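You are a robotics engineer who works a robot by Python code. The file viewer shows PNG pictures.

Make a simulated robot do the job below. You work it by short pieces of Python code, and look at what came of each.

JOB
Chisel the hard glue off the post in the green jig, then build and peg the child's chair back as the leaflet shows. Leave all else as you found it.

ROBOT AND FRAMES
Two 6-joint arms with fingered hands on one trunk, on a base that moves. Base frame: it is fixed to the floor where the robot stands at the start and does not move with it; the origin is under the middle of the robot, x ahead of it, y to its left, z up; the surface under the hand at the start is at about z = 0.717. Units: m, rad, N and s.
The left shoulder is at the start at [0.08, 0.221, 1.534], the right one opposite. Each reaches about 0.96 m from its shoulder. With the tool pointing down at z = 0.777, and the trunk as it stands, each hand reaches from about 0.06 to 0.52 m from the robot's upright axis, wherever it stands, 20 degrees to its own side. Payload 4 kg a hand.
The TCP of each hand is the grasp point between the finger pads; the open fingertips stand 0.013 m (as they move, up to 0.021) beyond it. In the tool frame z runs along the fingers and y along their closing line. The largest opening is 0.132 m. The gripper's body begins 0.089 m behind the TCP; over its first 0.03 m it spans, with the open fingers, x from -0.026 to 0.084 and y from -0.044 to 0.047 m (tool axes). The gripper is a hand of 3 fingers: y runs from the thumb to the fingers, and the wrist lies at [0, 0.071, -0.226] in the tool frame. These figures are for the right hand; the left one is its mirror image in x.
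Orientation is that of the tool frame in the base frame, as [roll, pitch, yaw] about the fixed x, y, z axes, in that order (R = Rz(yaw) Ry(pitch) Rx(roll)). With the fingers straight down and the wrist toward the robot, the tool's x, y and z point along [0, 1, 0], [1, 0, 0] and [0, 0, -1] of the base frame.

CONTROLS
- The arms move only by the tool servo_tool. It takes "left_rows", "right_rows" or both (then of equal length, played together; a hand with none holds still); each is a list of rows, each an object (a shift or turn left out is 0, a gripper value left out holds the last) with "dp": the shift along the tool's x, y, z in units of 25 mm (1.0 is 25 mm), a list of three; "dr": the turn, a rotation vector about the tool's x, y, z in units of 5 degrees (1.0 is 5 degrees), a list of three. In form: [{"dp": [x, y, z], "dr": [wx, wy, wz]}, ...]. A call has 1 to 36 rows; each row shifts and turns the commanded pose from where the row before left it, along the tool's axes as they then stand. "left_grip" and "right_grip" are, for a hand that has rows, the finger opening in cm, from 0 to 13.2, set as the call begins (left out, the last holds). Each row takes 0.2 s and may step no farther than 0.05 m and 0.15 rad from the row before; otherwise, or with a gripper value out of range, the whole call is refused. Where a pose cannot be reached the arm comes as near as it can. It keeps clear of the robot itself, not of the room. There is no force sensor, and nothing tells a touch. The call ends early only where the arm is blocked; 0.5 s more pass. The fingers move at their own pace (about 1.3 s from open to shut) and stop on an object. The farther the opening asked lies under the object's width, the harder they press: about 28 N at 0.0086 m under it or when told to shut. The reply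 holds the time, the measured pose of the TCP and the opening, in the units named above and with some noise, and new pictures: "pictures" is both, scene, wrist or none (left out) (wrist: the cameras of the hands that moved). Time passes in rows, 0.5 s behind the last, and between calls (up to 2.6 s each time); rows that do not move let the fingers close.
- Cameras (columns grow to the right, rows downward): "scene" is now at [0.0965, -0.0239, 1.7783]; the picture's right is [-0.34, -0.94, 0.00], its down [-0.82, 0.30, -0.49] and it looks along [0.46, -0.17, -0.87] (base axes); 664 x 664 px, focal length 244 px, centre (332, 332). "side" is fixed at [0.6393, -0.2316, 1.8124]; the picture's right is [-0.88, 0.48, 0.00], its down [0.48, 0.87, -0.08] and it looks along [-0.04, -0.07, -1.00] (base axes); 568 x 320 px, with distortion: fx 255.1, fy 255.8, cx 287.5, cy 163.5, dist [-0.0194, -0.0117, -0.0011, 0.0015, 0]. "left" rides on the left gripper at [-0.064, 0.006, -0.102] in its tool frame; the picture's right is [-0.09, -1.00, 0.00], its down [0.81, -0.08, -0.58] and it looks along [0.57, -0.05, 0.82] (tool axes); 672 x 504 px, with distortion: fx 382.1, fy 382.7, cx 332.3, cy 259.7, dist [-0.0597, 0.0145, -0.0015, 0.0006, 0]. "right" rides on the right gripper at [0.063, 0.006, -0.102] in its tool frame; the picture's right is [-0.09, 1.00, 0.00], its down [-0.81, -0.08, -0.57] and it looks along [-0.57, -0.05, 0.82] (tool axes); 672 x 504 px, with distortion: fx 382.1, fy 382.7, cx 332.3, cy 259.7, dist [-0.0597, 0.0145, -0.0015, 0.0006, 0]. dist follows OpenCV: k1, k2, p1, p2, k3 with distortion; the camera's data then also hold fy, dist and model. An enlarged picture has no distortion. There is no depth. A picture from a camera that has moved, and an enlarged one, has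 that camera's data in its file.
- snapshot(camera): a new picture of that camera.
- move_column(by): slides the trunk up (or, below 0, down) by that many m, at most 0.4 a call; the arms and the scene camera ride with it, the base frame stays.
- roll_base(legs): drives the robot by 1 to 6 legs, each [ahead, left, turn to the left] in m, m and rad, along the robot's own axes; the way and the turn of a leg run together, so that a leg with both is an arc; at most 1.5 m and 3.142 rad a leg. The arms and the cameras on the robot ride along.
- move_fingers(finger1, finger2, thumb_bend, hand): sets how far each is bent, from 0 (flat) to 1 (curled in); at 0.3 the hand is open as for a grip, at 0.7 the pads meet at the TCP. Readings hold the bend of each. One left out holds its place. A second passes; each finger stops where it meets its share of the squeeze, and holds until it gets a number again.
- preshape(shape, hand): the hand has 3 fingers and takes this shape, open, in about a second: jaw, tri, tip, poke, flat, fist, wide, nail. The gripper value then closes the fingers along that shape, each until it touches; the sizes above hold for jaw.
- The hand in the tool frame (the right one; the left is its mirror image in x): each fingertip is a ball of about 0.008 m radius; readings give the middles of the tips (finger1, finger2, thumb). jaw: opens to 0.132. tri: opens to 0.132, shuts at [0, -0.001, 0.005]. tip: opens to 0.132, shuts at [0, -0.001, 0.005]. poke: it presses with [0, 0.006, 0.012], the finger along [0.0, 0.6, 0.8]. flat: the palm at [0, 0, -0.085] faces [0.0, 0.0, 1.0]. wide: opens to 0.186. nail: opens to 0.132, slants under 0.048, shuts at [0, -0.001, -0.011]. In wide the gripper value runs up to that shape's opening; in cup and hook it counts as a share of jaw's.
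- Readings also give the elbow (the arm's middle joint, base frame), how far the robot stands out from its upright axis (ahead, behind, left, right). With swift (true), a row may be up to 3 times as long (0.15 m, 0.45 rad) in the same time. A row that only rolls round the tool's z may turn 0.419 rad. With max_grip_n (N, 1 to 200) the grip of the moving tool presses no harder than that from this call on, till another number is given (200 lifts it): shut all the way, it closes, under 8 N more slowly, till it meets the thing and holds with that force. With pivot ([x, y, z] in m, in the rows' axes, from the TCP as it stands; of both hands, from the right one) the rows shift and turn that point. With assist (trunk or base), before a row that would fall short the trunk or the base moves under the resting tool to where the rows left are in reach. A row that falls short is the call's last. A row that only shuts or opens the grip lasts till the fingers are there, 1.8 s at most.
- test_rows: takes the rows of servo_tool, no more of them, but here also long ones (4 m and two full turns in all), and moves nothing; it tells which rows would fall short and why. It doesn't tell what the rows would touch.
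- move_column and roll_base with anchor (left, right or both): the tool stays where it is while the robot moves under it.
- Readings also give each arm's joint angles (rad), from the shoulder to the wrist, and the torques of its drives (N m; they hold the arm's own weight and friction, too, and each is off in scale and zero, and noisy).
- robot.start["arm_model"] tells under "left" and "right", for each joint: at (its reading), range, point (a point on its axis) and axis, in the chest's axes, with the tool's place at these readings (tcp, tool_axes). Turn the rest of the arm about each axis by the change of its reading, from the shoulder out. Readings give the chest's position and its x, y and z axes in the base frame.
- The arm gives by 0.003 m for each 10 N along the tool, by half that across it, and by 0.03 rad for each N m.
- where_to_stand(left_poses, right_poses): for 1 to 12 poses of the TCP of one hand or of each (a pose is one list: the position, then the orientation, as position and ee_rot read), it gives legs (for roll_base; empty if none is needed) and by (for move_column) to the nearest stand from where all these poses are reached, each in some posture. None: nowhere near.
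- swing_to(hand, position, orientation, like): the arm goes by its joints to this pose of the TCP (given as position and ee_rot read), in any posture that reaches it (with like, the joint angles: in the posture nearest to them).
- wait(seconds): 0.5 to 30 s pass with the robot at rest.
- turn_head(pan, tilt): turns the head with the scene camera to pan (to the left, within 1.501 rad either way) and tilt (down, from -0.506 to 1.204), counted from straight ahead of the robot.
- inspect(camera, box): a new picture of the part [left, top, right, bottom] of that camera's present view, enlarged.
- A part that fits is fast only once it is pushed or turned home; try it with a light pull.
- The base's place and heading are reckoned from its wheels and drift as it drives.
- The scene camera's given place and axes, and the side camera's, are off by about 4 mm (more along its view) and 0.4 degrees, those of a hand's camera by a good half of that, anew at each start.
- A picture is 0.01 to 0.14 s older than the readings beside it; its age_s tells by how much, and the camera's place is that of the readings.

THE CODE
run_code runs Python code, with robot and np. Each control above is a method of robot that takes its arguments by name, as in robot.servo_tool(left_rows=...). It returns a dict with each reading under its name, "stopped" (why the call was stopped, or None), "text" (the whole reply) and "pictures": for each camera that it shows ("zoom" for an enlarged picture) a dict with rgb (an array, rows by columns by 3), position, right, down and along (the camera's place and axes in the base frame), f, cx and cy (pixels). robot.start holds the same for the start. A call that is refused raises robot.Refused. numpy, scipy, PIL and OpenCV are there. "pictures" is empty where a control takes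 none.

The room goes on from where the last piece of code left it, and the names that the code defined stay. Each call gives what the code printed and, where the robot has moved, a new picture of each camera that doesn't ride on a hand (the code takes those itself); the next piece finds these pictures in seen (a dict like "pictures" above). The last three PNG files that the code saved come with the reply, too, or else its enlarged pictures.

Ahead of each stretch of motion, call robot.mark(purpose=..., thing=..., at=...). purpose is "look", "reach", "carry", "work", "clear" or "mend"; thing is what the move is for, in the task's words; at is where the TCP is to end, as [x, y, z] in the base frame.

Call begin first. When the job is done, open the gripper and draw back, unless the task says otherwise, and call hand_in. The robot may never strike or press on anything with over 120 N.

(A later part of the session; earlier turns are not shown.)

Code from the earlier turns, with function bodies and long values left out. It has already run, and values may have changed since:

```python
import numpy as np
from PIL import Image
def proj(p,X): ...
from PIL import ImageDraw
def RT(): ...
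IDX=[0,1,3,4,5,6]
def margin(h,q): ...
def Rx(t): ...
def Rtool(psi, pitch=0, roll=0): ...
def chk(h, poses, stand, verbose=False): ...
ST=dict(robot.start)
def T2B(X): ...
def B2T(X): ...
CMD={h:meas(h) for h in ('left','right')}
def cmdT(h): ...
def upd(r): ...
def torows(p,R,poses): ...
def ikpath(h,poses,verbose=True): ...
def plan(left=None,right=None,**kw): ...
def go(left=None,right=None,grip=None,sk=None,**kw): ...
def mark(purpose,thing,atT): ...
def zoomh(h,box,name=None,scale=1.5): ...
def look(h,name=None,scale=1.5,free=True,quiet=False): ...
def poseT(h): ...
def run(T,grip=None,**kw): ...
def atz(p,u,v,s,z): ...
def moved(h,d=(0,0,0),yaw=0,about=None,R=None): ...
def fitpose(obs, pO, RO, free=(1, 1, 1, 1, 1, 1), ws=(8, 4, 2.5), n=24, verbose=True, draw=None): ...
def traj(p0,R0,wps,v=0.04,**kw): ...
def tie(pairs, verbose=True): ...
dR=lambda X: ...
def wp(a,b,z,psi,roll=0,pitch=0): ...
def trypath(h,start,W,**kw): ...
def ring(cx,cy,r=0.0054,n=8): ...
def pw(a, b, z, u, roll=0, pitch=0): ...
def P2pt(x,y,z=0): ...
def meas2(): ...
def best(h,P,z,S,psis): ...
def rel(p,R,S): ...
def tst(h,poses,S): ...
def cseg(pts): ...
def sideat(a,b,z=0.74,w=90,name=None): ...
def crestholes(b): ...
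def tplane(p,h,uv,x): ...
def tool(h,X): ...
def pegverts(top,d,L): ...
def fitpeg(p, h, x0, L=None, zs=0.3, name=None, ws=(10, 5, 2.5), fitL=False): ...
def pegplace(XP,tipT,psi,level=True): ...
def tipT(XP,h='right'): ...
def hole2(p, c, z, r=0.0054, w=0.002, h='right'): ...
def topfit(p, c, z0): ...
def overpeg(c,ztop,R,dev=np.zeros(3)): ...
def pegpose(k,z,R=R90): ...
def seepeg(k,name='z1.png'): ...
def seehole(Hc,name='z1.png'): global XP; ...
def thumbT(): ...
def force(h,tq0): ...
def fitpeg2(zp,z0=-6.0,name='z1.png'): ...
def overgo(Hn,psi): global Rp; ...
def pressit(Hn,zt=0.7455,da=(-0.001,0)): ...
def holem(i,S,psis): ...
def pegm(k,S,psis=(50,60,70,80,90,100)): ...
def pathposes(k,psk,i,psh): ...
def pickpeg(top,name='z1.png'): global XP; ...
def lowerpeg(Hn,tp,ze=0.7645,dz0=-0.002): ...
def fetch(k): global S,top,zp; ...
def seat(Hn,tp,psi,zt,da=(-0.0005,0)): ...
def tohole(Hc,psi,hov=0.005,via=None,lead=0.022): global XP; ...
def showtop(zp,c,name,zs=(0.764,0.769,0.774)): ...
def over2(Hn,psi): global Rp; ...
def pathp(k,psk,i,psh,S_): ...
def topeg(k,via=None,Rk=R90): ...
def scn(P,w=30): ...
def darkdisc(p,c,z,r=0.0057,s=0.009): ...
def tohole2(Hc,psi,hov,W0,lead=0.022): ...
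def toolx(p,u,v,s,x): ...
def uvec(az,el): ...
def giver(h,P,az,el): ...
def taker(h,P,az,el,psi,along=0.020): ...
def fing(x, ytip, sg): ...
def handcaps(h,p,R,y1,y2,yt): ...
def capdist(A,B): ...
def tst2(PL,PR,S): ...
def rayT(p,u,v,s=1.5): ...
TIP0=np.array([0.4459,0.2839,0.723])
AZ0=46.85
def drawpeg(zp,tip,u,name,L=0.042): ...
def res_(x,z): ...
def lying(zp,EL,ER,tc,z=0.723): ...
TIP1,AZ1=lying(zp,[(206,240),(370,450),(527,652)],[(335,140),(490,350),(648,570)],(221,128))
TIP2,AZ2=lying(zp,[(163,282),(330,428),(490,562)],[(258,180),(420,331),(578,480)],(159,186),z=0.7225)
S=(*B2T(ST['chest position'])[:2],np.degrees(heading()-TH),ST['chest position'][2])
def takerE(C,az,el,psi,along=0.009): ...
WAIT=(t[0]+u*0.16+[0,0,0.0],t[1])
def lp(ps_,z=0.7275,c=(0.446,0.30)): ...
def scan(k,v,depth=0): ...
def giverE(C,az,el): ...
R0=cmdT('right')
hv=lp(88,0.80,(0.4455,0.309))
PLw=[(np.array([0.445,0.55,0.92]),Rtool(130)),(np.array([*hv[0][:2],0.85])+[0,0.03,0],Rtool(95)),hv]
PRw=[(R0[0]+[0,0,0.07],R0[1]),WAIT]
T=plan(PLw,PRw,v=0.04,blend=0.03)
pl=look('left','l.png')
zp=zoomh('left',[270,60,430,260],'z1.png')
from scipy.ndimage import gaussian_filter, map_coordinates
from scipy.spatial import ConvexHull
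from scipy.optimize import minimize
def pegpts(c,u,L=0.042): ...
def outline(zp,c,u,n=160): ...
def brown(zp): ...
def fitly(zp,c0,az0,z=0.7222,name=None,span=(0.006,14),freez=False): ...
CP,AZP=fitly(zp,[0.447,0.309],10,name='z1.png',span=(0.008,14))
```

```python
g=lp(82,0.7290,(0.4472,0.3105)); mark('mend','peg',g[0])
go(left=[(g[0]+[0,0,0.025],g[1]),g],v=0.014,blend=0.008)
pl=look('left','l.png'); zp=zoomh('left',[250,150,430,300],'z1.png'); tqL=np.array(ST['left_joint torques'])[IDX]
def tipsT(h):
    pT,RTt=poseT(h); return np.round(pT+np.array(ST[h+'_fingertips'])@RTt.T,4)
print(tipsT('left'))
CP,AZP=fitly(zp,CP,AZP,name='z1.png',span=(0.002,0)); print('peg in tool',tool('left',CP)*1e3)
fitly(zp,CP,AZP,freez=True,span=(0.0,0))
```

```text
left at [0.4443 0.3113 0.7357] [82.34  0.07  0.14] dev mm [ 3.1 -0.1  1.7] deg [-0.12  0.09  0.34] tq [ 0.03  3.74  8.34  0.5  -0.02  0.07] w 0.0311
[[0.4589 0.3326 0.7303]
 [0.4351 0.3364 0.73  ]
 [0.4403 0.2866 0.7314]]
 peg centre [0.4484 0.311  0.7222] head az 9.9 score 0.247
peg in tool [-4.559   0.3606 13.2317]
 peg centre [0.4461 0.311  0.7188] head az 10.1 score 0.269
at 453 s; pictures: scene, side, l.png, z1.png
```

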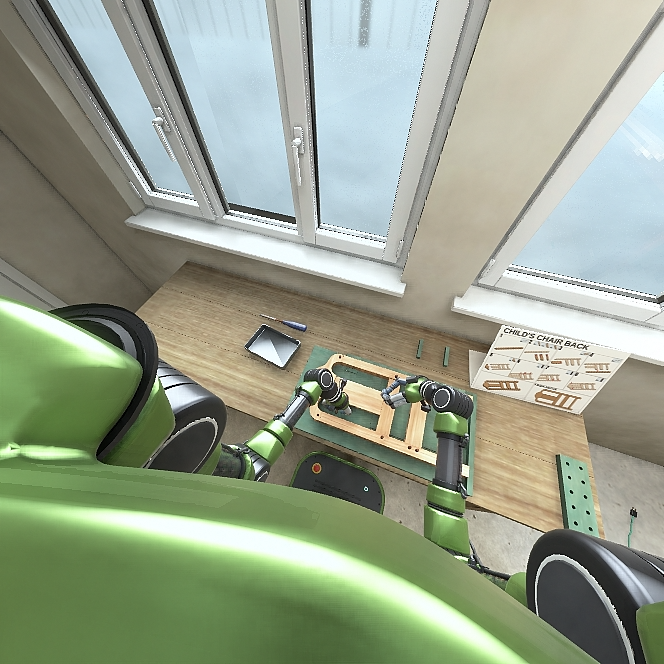

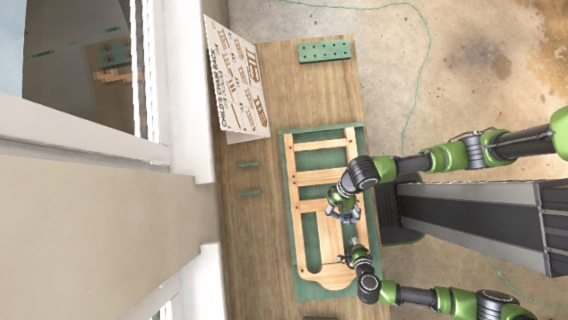

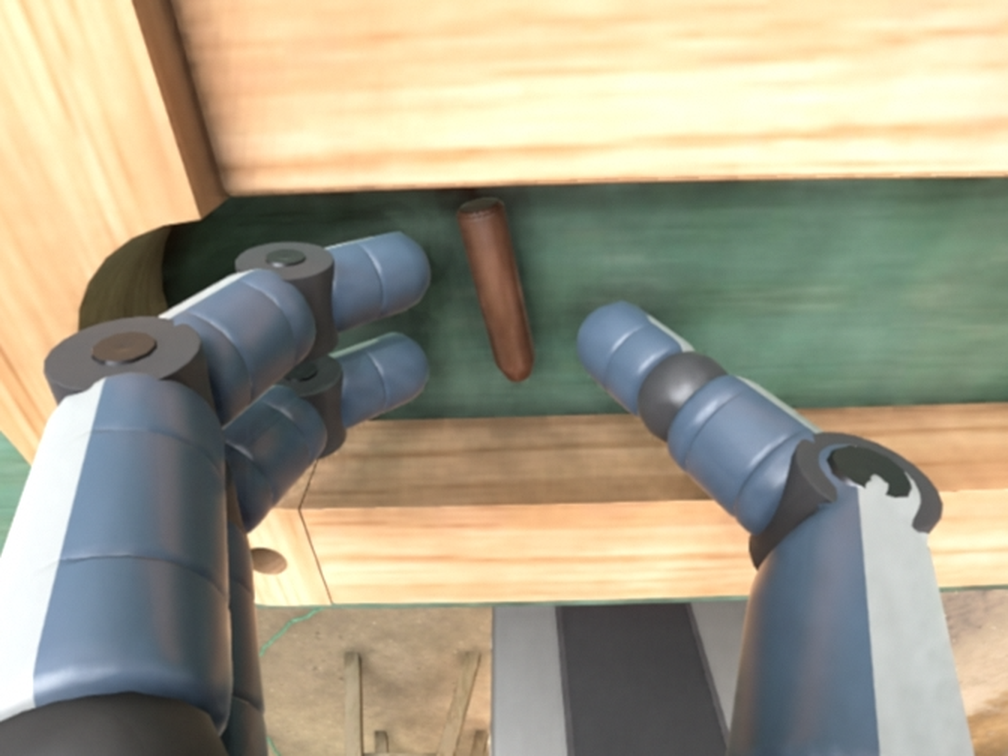

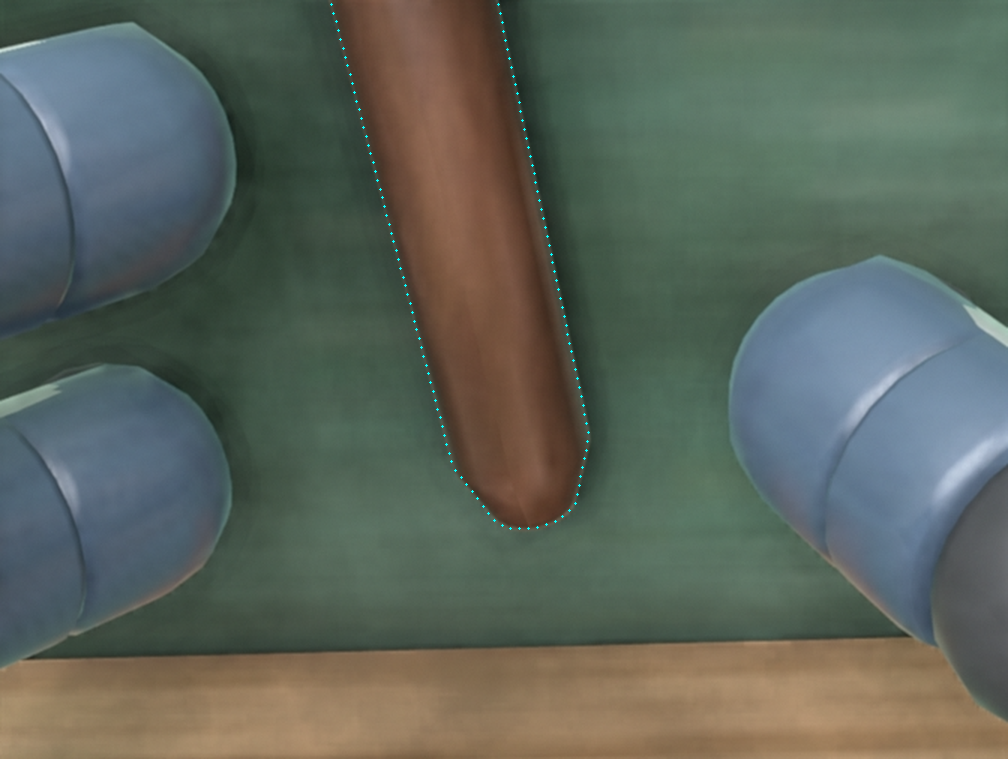

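```python
go(left=[moved('left',(-0.001,0.0005,-0.0025))],v=0.003)
upd(robot.move_fingers(finger1=0.688,finger2=0.54,thumb_bend=0.688,hand='left')); print(ST['left_fingertips'],ST['left_bend'])
pl=look('left','l.png'); zp=zoomh('left',[240,115,440,275],'z1.png'); print(tipsT('left'),force('left',tqL))
CP,AZP=fitly(zp,CP,-15,name='z1.png',span=(0.004,28)); print('peg in tool',tool('left',CP)*1e3)
```

```text
[[-0.0117, 0.01, 0.0046], [0.0124, 0.0341, 0.005], [-0.0008, -0.014, 0.0043]] [0.69, 0.54, 0.66]
  left at [0.4419 0.3109 0.7307] [82.36  0.11  0.15] dev mm [-0.9 -0.9 -2.2] deg [-0.03  0.06  0.08] tq [-0.01  4.27  8.35  0.39 -0.02  0.15] w 0.0121
[[0.455  0.3194 0.7265]
 [0.4343 0.3465 0.726 ]
 [0.441  0.2971 0.7268]] [-0.04  0.53  0.01 -0.11  0.    0.08]
 peg centre [0.448  0.3093 0.7222] head az -24.5 score 0.201
peg in tool [-6.1396 -0.9679  8.8893]
at 455 s; pictures: scene, side, l.png, z1.png
```

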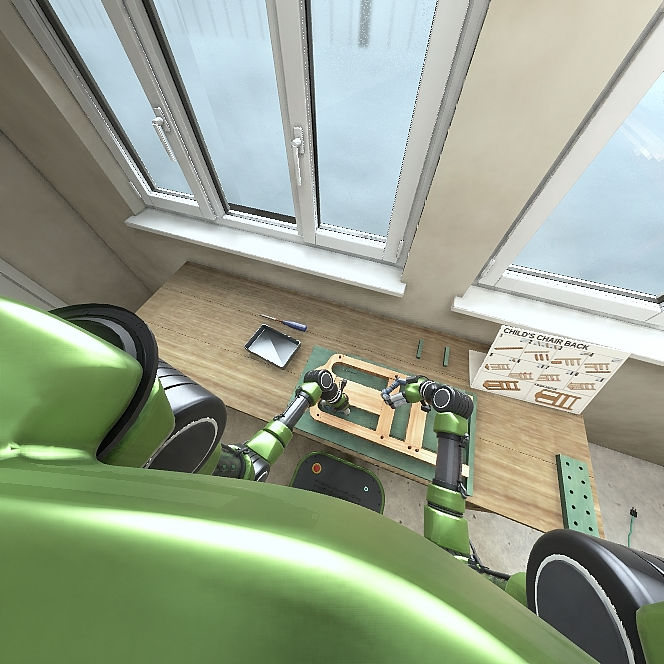

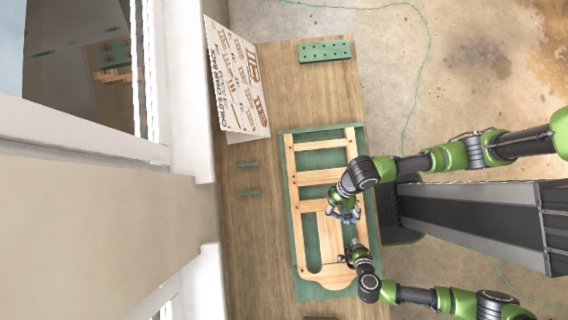

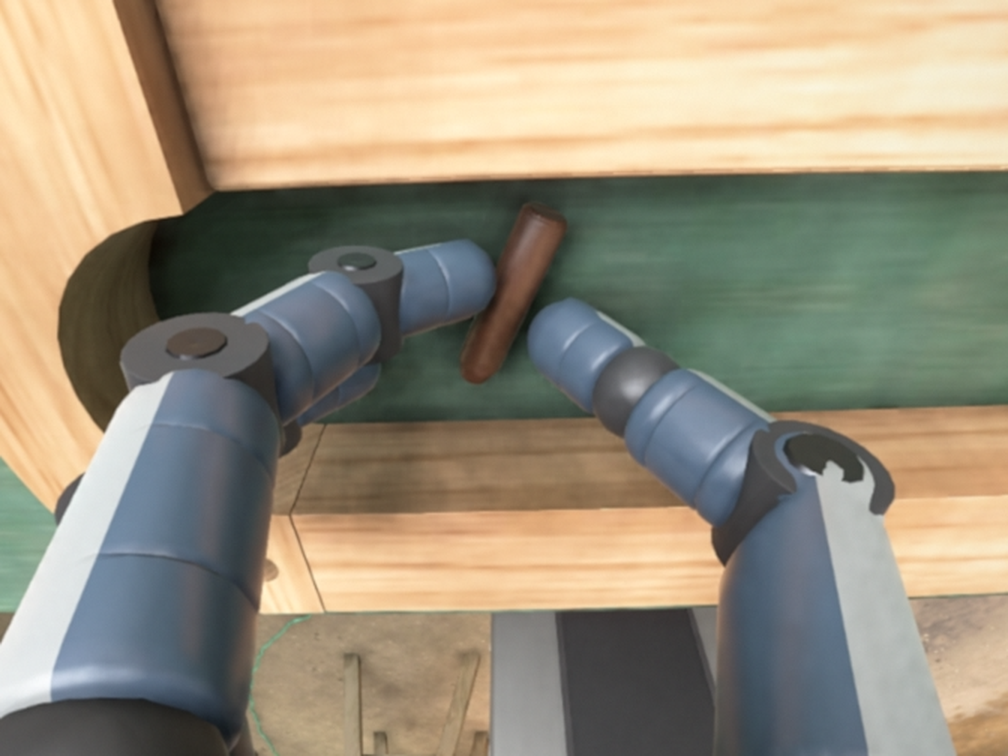

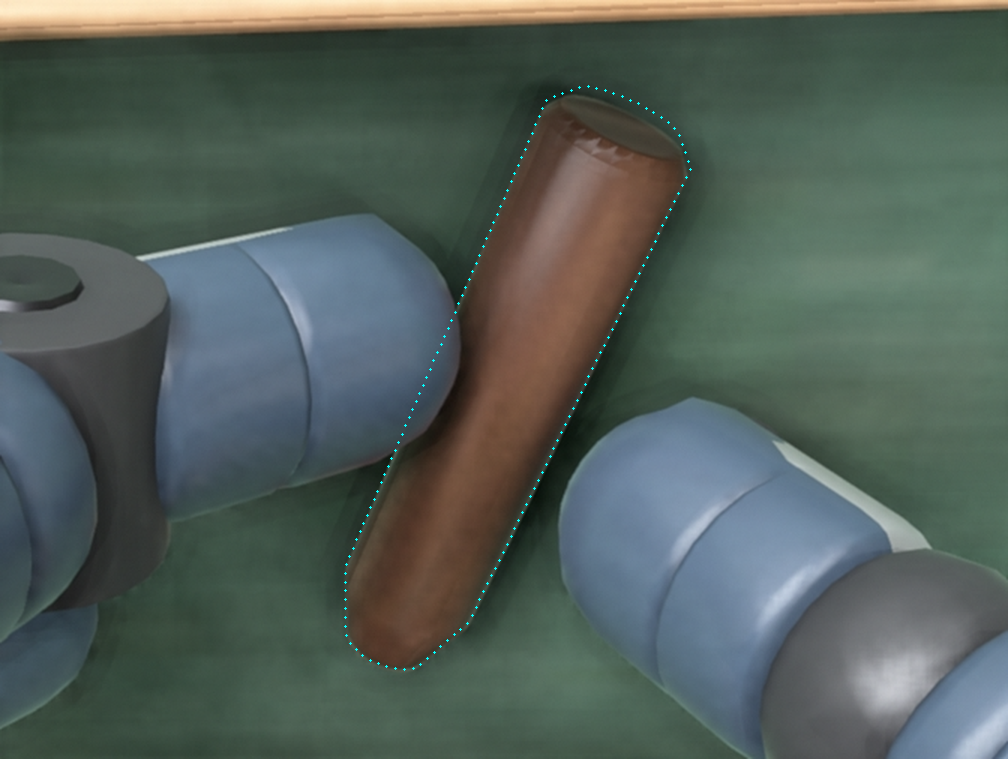

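```python
g=lp(52,0.7280,(0.4465,0.308)); mark('mend','peg',g[0])
go(left=[g],v=0.004,n=6)
pl=look('left'); print(tipsT('left'),force('left',tqL))
zp=zoomh('left',[240,115,440,275],'z0.png'); CP,AZP=fitly(zp,CP,-45,name='z0.png',span=(0.004,21)); print('peg in tool',tool('left',CP)*1e3)
upd(robot.move_fingers(finger1=0.695,thumb_bend=0.695,hand='left')); print(ST['left_fingertips'],ST['left_bend'])
pl=look('left','l.png'); zp=zoomh('left',[240,115,440,275],'z1.png'); print(tipsT('left'),force('left',tqL))
CP,AZP=fitly(zp,CP,AZP-14,name='z1.png',span=(0.004,21)); print('peg in tool',tool('left',CP)*1e3)
```

```text
left at [0.4413 0.3108 0.7341] [51.85  0.08 -0.23] dev mm [-0.5 -0.9  1.1] deg [ 0.23 -0.08 -0.15] tq [-0.9   4.51  8.1   0.29 -0.21  0.01] w 0.012
[[0.4578 0.3137 0.7287]
 [0.4527 0.3456 0.7288]
 [0.4332 0.3011 0.7301]] [-0.93  0.77 -0.24 -0.21 -0.19 -0.06]
 peg centre [0.4448 0.3072 0.7222] head az -28.9 score 0.181
peg in tool [-5.0761 -1.0888 11.452 ]
[[-0.0117, 0.0098, 0.0061], [0.0124, 0.0341, 0.005], [-0.0008, -0.0094, 0.0053]] [0.69, 0.54, 0.7]
  left at [0.4411 0.3107 0.7345] [51.93  0.18 -0.22] dev mm [-0.4 -0.4  0.9] deg [0.14 0.05 0.02] tq [ 0.43  4.77  7.62  0.16 -0.04  0.08] w 0.0078
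[[0.4565 0.3114 0.7281]
 [0.4525 0.3454 0.7294]
 [0.4361 0.303  0.7289]] [ 0.4   1.03 -0.72 -0.34 -0.02  0.01]
 peg centre [0.4448 0.3073 0.7222] head az -36.6 score 0.175
peg in tool [-5.0163 -0.6401 12.    ]
at 458 s; pictures: scene, side, z0.png, l.png, z1.png
```

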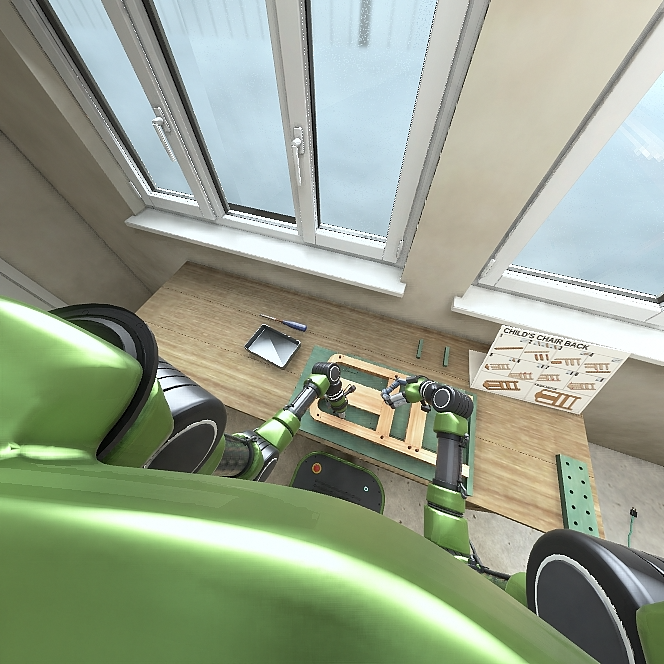

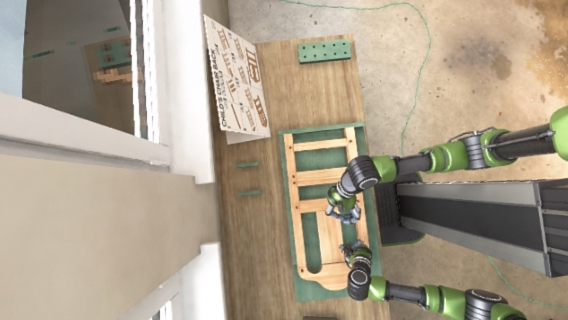

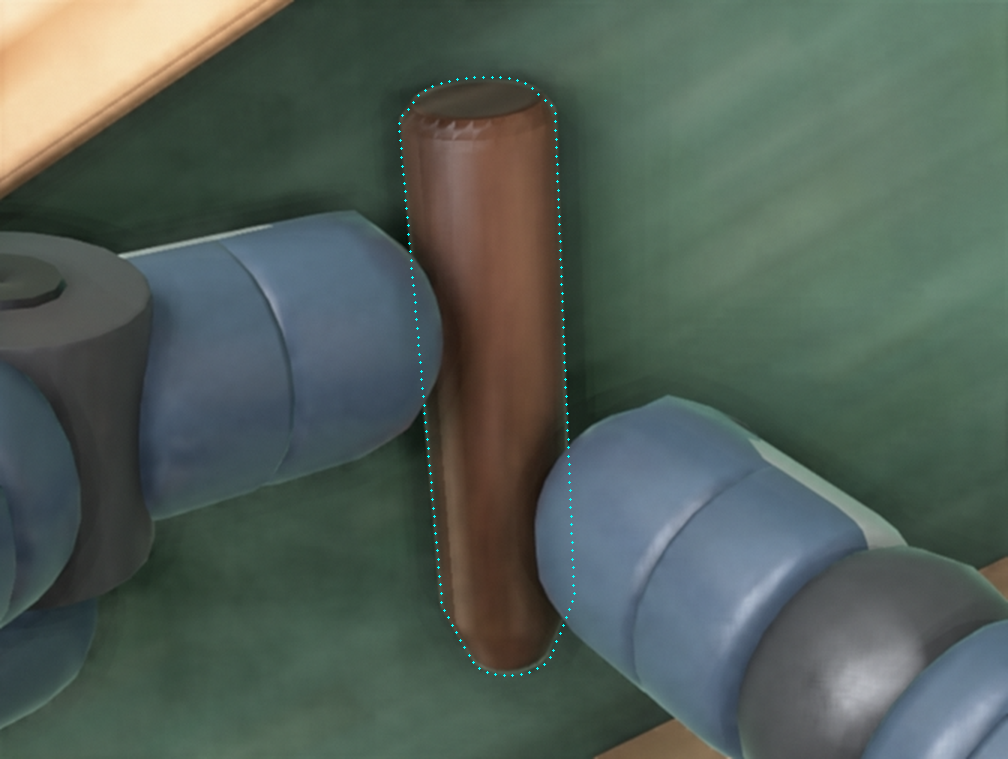

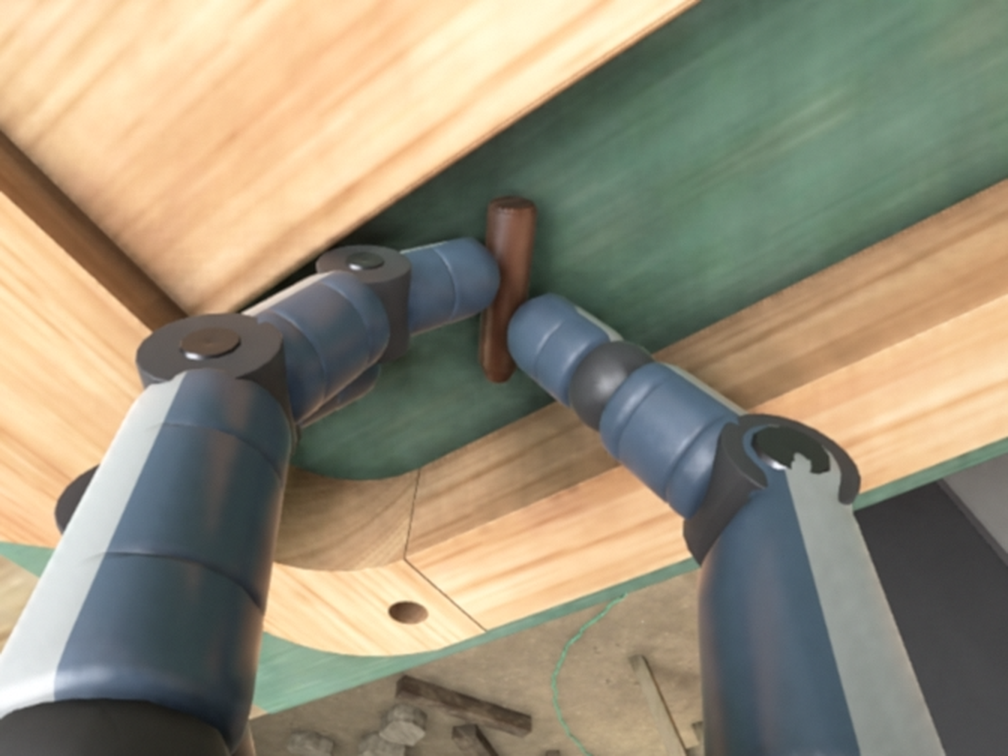

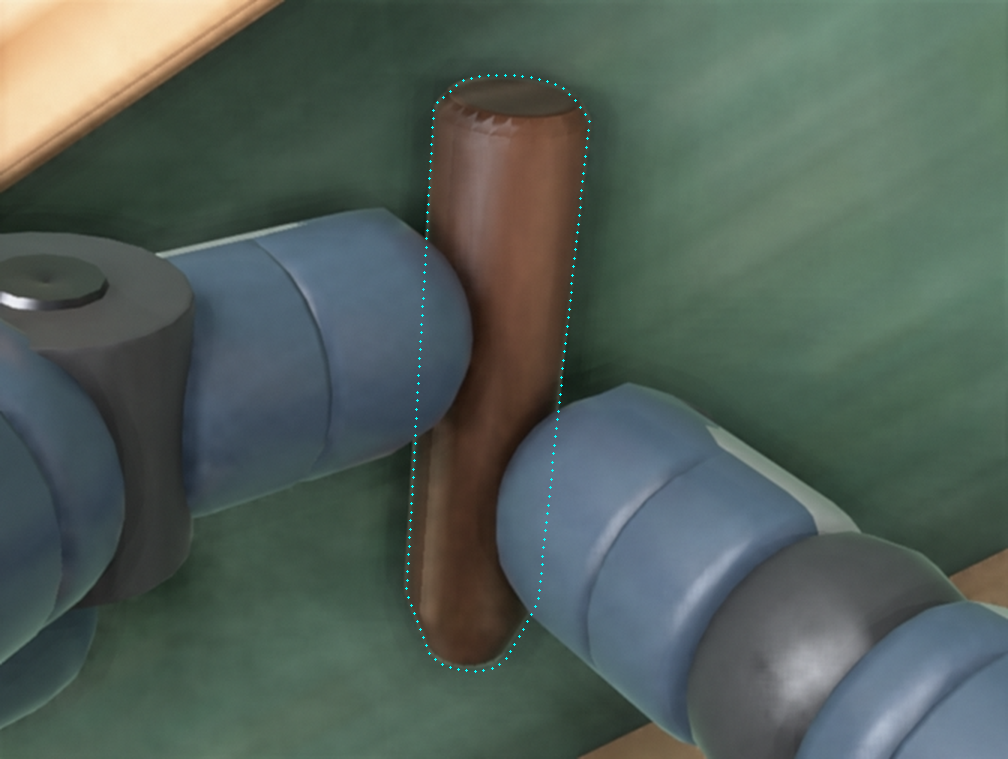

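```python
print(TIP0,AZ0,TIP1,AZ1,TIP2,AZ2)
print('f1 tip',toolx(pl,466,275,1.5,-0.012),'dip cap',toolx(pl,364,261,1.5,-0.0225),'pip cap',toolx(pl,210,343,1.5,-0.024))
print('dip rim',toolx(pl,317,264,1.5,-0.0215),toolx(pl,411,264,1.5,-0.0215))
print('thumb tip',toolx(pl,543,333,1.5,0),'dip',toolx(pl,613,385,1.5,0),'pip cap',toolx(pl,790,448,1.5,-0.011))
print('splat edge',atz(pl,450,160,1.5,0.7395),'post top',atz(pl,520,512,1.5,0.748),'post foot',atz(pl,490,437,1.5,0.7175),'hole',atz(pl,407,612,1.5,0.748))
```

```text
[0.4459 0.2839 0.723 ] 46.85 [0.446  0.2837 0.723 ] 48.0030291764807 [0.4364 0.2915 0.7225] 46.719248103799444
f1 tip [-12.    3.1  25. ] dip cap [-22.5  37.5  78.9] pip cap [ -24.  -100.2 -143.9]
dip rim [   -21.5  -8837.1 -16187.4] [-21.5   2.   13.4]
thumb tip [ 0.  -1.  14.1] dip [  0.  -10.3  -9.7] pip cap [-11.  -25.2 -41.1]
splat edge [0.4773 0.2973 0.7395] post top [0.4098 0.3258 0.748 ] post foot [0.4103 0.3339 0.7175] hole [0.3931 0.3706 0.748 ]
at 458 s; pictures: none, as the robot has not moved
```

```python
pT,RTt=poseT('left')
print('f1 tip',toolx(pl,466,275,1.5,-0.012),'dip cap',toolx(pl,364,261,1.5,-0.0225),'pip cap',toolx(pl,210,343,1.5,-0.024))
print('dip rim',toolx(pl,317,264,1.5,-0.0215),toolx(pl,411,264,1.5,-0.0215))
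print('thumb tip',toolx(pl,543,333,1.5,0),'dip',toolx(pl,613,385,1.5,0),'pip cap',toolx(pl,790,448,1.5,-0.011))
def wallclr(h,p,R,y1,y2,yt):
    sx=1 if h=='right' else -1; out=[]
    for x,y,sg,rr in ((0.012*sx,y1,1,1),(-0.012*sx,y2,1,1),(0,yt,-1,0)):
        C=fing(x,y,sg); P=[];Rr=[]
        for a,b,r_ in C:
            for t in np.linspace(0,1,14): P.append(a+(b-a)*t); Rr.append(r_)
        if rr:
            for dx in (-0.006,0.006): P.append(C[1][0]+[dx,0,0]); Rr.append(0.008)
        P=p+np.array(P)@R.T; Rr=np.array(Rr)
        dpost=np.hypot(np.maximum(P[:,0]-0.4105,0),np.maximum(P[:,2]-0.748,0))-Rr
        dspl=np.hypot(np.maximum(0.477-P[:,0],0),np.maximum(P[:,2]-0.7395,0))-Rr
        rad=np.hypot(P[:,0]-0.4455,P[:,1]-0.352); darch=np.where(P[:,1]>0.352,np.hypot(np.maximum(0.035-rad,0),np.maximum(P[:,2]-0.748,0))-Rr,1)
        out.append([dpost.min(),dspl.min(),darch.min()])
    return np.round(np.array(out).min(0)*1e3,1)
print('now',wallclr('left',pT,RTt,0.0098,0.034,0.0094))
def forkp(psi,c,ym,z=0.7275): R=Rtool(psi); return np.array([*c[:2],z])-R@[0,ym,0.005],R
for psi in (72,66,60,54,48):
    th=np.radians(psi-90-AZP); d=(24.4+7-24*np.sin(th))/np.cos(th)
    y2=0.007; y1=y2+d*1e-3; g=forkp(psi,CP,(y1+y2)/2); g2=forkp(psi,[0.4455,0.307],y2+0.006)
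    print(psi,'d',round(d,1),'start',wallclr('left',*g,y1,y2,0.007),'end',wallclr('left',*g2,y2+0.012,y2,0.007),'az end',psi-90-38,round(float(chk('left',[g],S)[0]),2))
for psi in (45,38,32,26):
    g=lp(psi,0.7272,(0.4465,0.307)); print('thumb fork',psi,wallclr('left',*g,0.0115,0.022,0.0115),round(float(chk('left',[g],S)[0]),2))
for az in (-50,-55,-60,-65,-70):
    g=giverE([0.445,0.307,0.7232],az+360,0); print('end pinch',az,wallclr('left',*g,0.036,0.035,0.035))
```

```text
f1 tip [-12.    8.1   6.1] dip cap [-22.5  24.  -15.5] pip cap [-24.   35.8 -45.5]
dip rim [-21.5  31.5 -15.8] [-21.5  16.8 -12.8]
thumb tip [ 0.  -9.3  6.5] dip [ -0.  -21.7 -11.5] pip cap [-11.  -40.3 -40.6]
now [ 5.4  2.4 12.8]
72 d 25.1 start [   9.8    2.5 1000. ] end [  12.6    2.7 1000. ] az end -56 0.63
66 d 26.8 start [   6.5    1.3 1000. ] end [  10.1    1.9 1000. ] az end -62 0.57
60 d 28.9 start [   1.9    0.2 1000. ] end [   6.6    1.2 1000. ] az end -68 0.51
54 d 31.2 start [  -2.6   -0.6 1000. ] end [   3.4    0.8 1000. ] az end -74 0.45
48 d 33.8 start [  -6.8   -1.1 1000. ] end [   0.4    0.7 1000. ] az end -80 0.4
thumb fork 45 [ 2.5 -0.9 17.8] 0.33
thumb fork 38 [   0.8   -1.4 1000. ] 0.28
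thumb fork 32 [  -0.3   -1.6 1000. ] 0.23
thumb fork 26 [  -1.1   -1.7 1000. ] 0.2
end pinch -50 [-4.3 -1.  18.5]
end pinch -55 [-1.4  1.6 20.8]
end pinch -60 [ 1.7  4.6 15.9]
end pinch -65 [ 5.   7.8 13.7]
end pinch -70 [ 8.5  7.6 10. ]
at 458 s; pictures: none, as the robot has not moved
```

```python
upd(robot.move_fingers(finger1=0.662,finger2=0.56,thumb_bend=0.662,hand='left')); print(ST['left_fingertips'])
g=lp(50,0.7268,(0.4462,0.3073)); mark('mend','peg',g[0])
go(left=[g],v=0.002)
pl=look('left'); print(tipsT('left'),force('left',tqL),wallclr('left',*poseT('left'),0.014,0.031,0.014))
zp=zoomh('left',[240,115,440,275],'z0.png'); CP,AZP=fitly(zp,CP,AZP,name='z0.png',span=(0.002,7)); print('peg in tool',tool('left',CP)*1e3)
```

```text
[[-0.0115, 0.0133, 0.0059], [0.0126, 0.0319, 0.0052], [0.0005, -0.0166, 0.0037]]
  left at [0.4409 0.312  0.7324] [49.85 -0.12  0.03] dev mm [-0.7  0.8  0.6] deg [-0.1  -0.07 -0.15] tq [ 0.74  5.28  8.03  0.02  0.37 -0.15] w 0.0177
[[0.4602 0.3151 0.7263]
 [0.4521 0.3442 0.7269]
 [0.4301 0.2993 0.7285]] [ 0.71  1.54 -0.31 -0.48  0.39 -0.22] [ 2.1 -0.6 12.3]
 peg centre [0.4444 0.3076 0.7222] head az -52.7 score 0.236
peg in tool [-5.0548 -1.0201  9.9666]
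at 460 s; pictures: scene, side, z0.png
```

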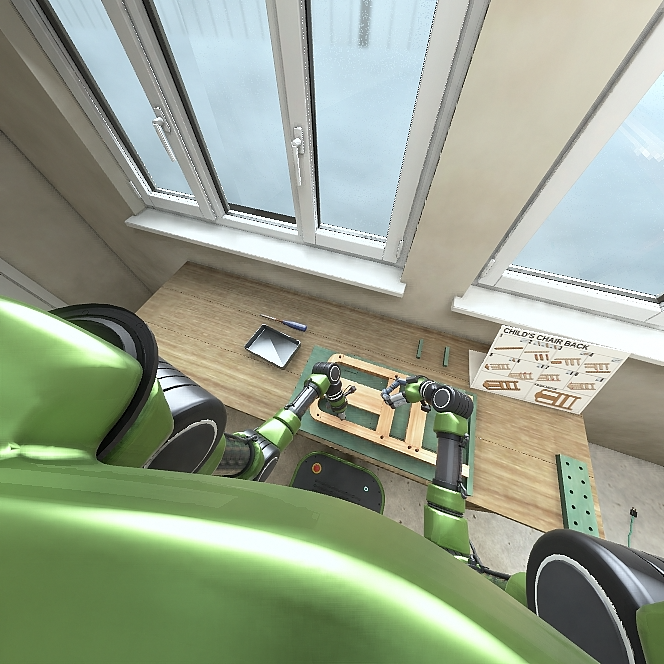

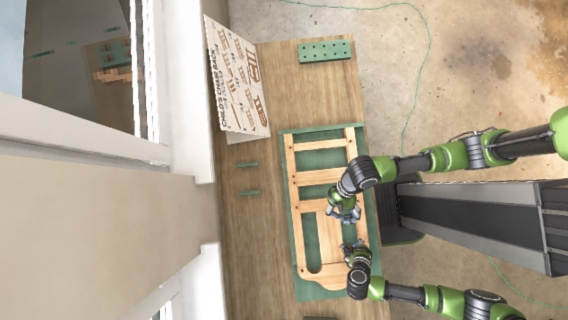

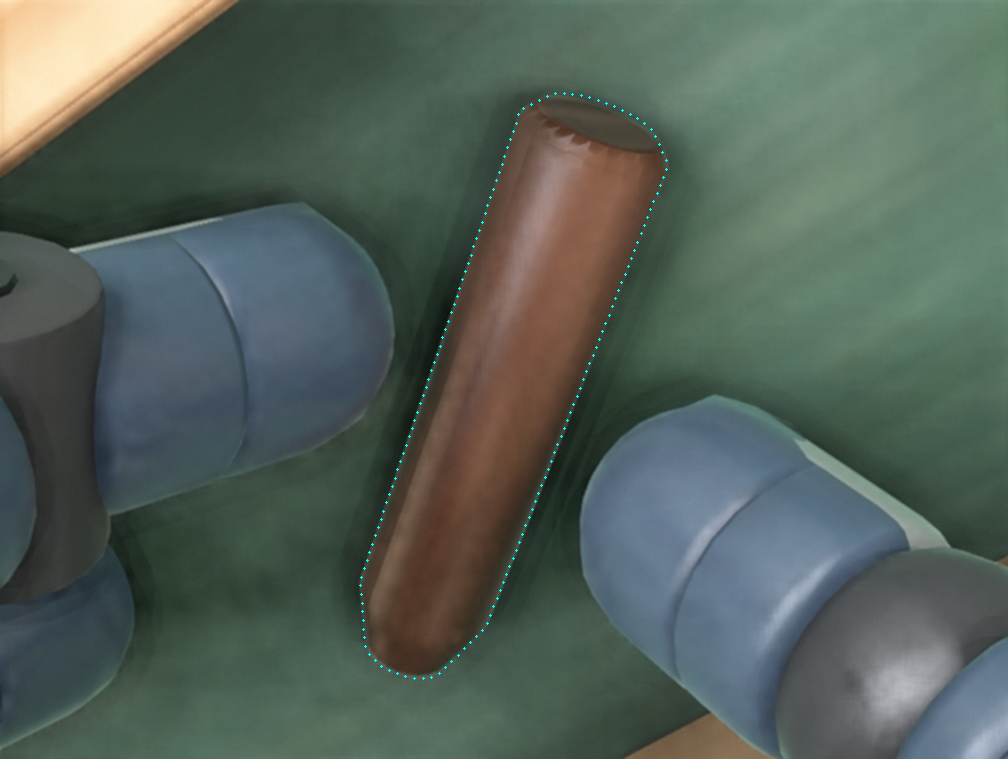

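```python
upd(robot.move_fingers(finger1=0.692,thumb_bend=0.692,hand='left')); print(ST['left_fingertips'],ST['left_bend'])
pl=look('left','l.png',free=False); print(tipsT('left'),force('left',tqL))
zp=zoomh('left',[240,115,440,275],'z0.png'); CP,AZP=fitly(zp,CP,AZP-5,name='z0.png',span=(0.002,14)); print('peg in tool',tool('left',CP)*1e3)
```

```text
[[-0.0121, 0.0121, 0.005], [0.011, 0.0306, 0.0044], [0.0011, -0.0097, 0.0035]] [0.67, 0.56, 0.69]
  left at [0.441  0.3116 0.7307] [49.69 -0.22 -0.04] dev mm [-0.1 -0.1 -1.4] deg [-0.04 -0.15 -0.21] tq [ 0.4   4.92  7.62  0.36 -0.19  0.08] w 0.0095
[[0.4581 0.313  0.7258]
 [0.4525 0.342  0.7263]
 [0.4339 0.3049 0.7272]] [ 0.37  1.18 -0.72 -0.14 -0.17  0.01]
 peg centre [0.4463 0.3072 0.7222] head az -67.6 score 0.178
peg in tool [-6.8429  0.0542  8.5587]
at 461 s; pictures: scene, side, l.png, z0.png
```

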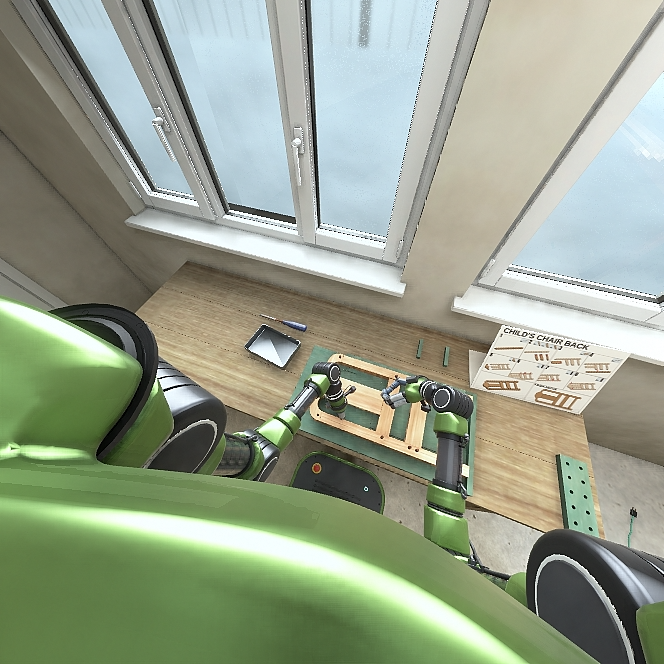

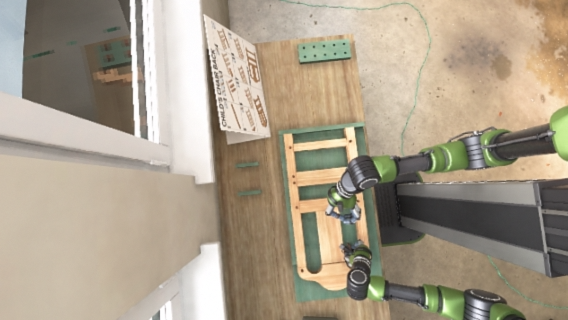

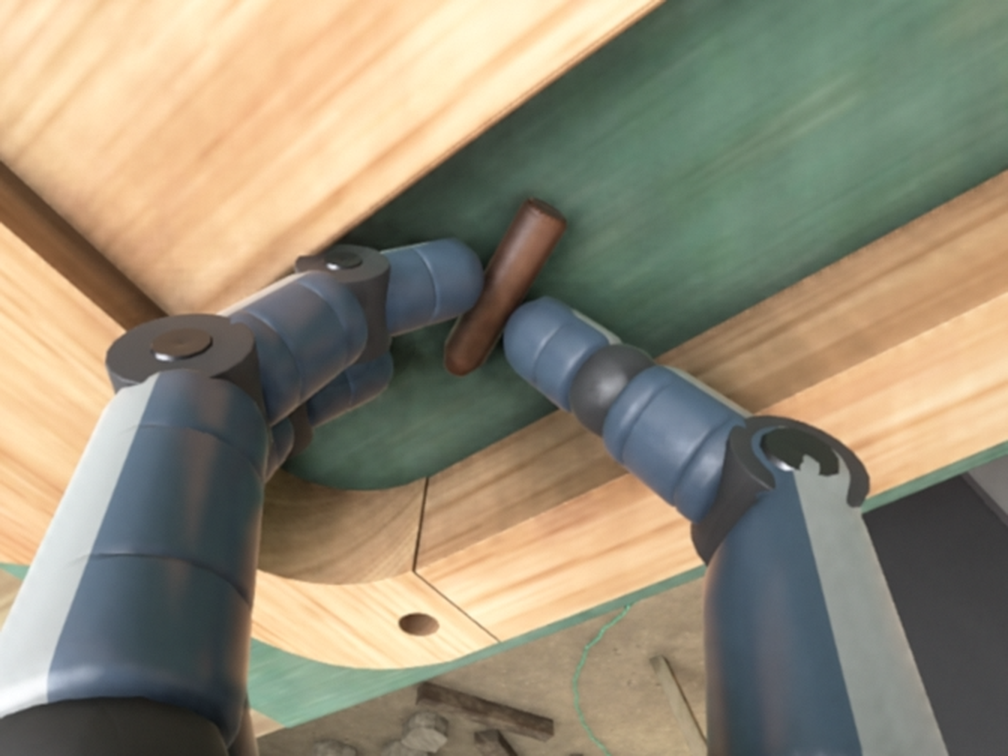

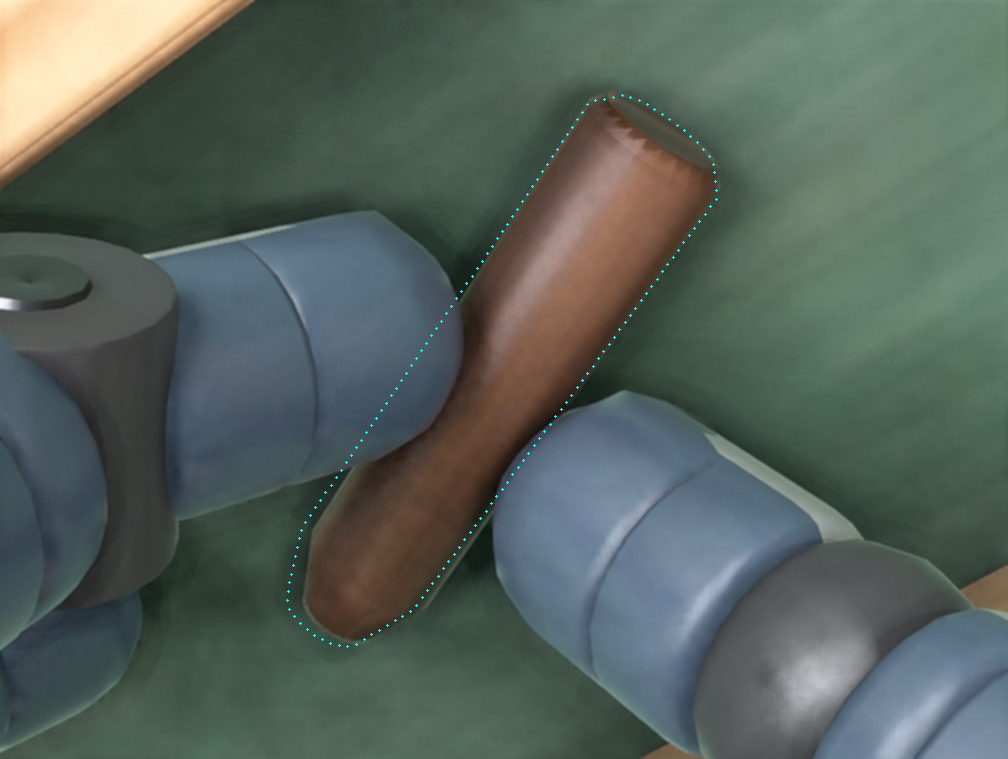

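```python
upd(robot.move_fingers(finger1=0.655,thumb_bend=0.665,hand='left'))
pl=look('left',quiet=True)
g=giverE([0.4455,0.307,0.7430],-66+360,0); mark('mend','peg',g[0]-[0,0,0.02])
go(left=[moved('left',(-0.001,0,0.017)),g],v=0.008,blend=0.004)
pl=look('left','l.png'); print(tipsT('left'))
zp=zoomh('left',[220,90,460,270],'z0.png'); CP,AZP=fitly(zp,CP,AZP,name='z0.png',span=(0.006,21)); print('peg in tool',tool('left',CP)*1e3)
```

```text
left at [0.4528 0.3085 0.7504] [102.3    0.24   0.08] dev mm [ 1.4  0.3 -1.6] deg [-0.12  0.21 -0.  ] tq [0.42 3.68 8.9  0.38 0.08 0.12] w 0.0186
[[0.4608 0.327  0.7449]
 [0.4352 0.336  0.7463]
 [0.4561 0.2926 0.7463]]
 peg centre [0.4447 0.3059 0.7222] head az -69.3 score 0.222
peg in tool [ 8.1108 -0.7829 28.5209]
at 466 s; pictures: scene, side, l.png, z0.png
```

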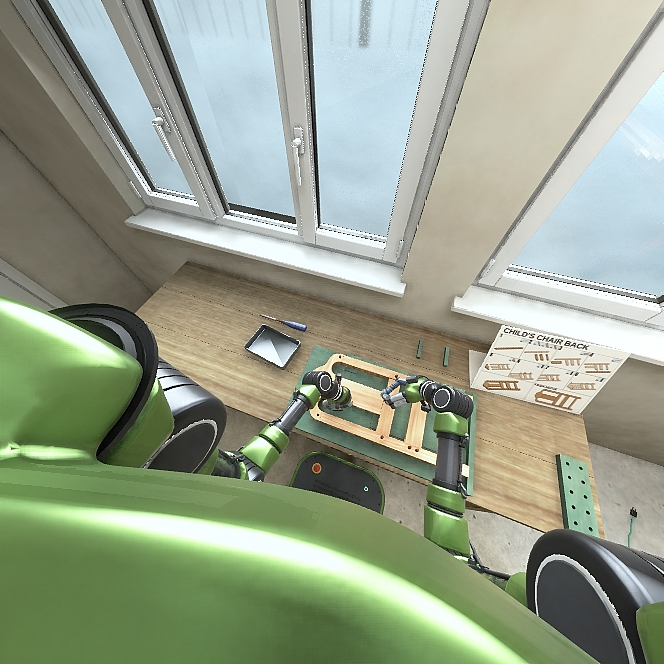

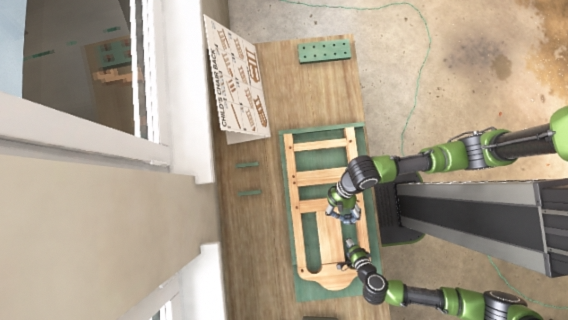

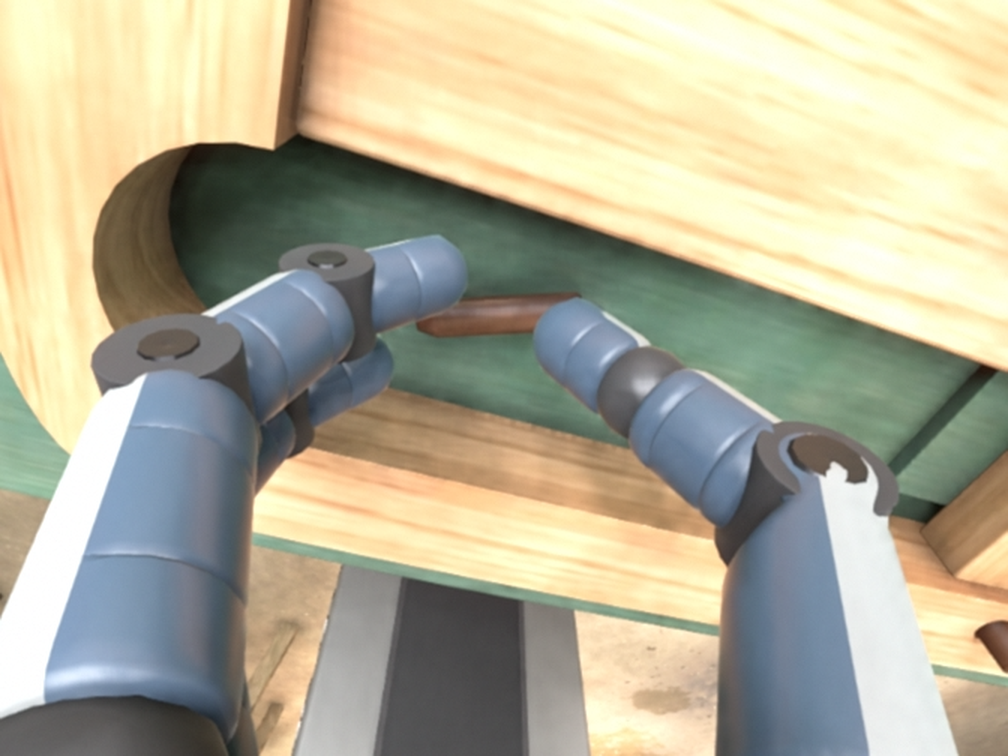

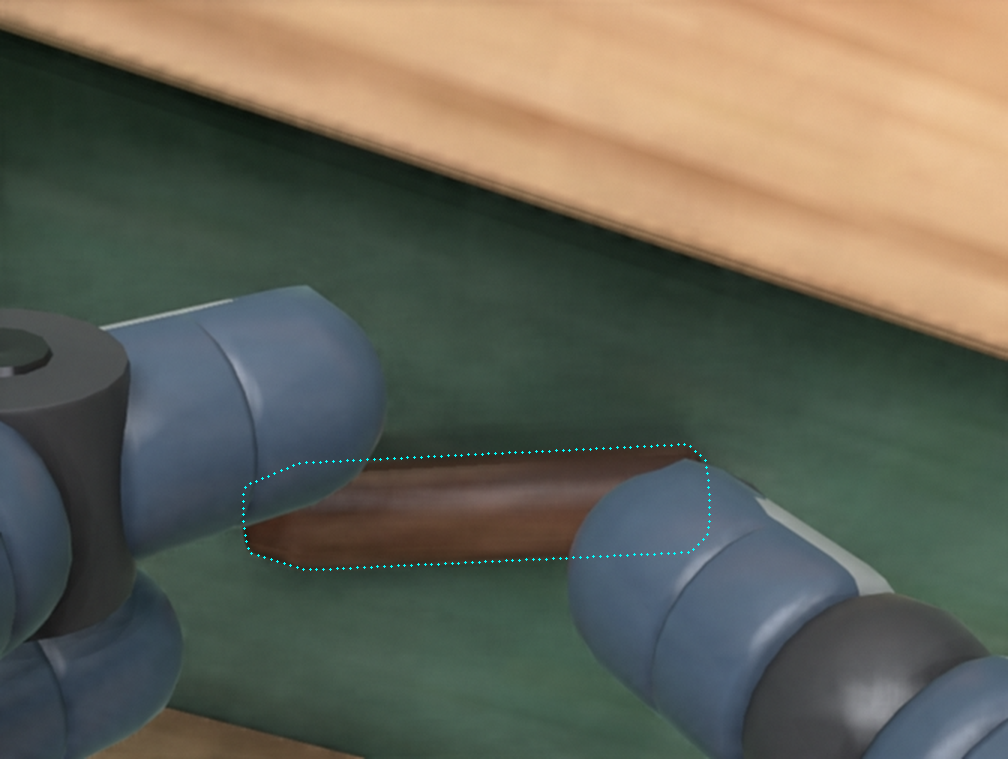

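```python
r=upd(robot.preshape(shape='tri',hand='right')); print(r['stopped'],ST['right_fingertips'])
r=upd(robot.move_fingers(finger1=0.595,finger2=0.38,thumb_bend=0.595,hand='right')); print(ST['right_fingertips'],ST['right_bend'])
g=giverE([CP[0],CP[1],0.7255],AZP+360,0); mark('mend','peg',g[0]-[0,0,0.003]); print(wallclr('left',*g,0.035,0.035,0.035))
go(left=[(g[0]+[0,0,0.0155],g[1]),g],v=0.004,blend=0.002,grip={'left':5.4},sk={'max_grip_n':5})
pl=look('left','l.png'); print(tipsT('left'),ST['left_fingertips']); tqL=np.array(ST['left_joint torques'])[IDX]
zp=zoomh('left',[200,110,460,305],'z0.png'); CP,AZP=fitly(zp,CP,AZP,name='z0.png',span=(0.002,0)); print('peg in tool',tool('left',CP)*1e3)
```

```text
None [[0.0111, 0.0681, 0.0075], [-0.0123, 0.0715, 0.0062], [0.0005, -0.072, 0.0045]]
[[0.0126, 0.0438, 0.0115], [-0.0124, 0.0758, 0.0038], [0.0001, -0.0476, 0.0106]] [0.47, 0.28, 0.34]
[ 7.6  9.3 15.7]
  left at [0.4504 0.3068 0.7334] [98.8  -0.15 -0.03] dev mm [-0.2 -0.  -1.1] deg [ 0.06 -0.14 -0.2 ] tq [-0.35  3.88  8.31  0.41  0.11  0.07] w 0.0541
[[0.4575 0.3431 0.7278]
 [0.4336 0.3399 0.7293]
 [0.4563 0.2711 0.7303]] [[-0.0125, 0.0347, 0.006], [0.0116, 0.0353, 0.0045], [-0.0002, -0.0362, 0.0035]]
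 peg centre [0.4448 0.306  0.7222] head az -69.0 score 0.344
peg in tool [ 5.7336  0.0655 11.6014]
at 471 s; pictures: scene, side, l.png, z0.png
```

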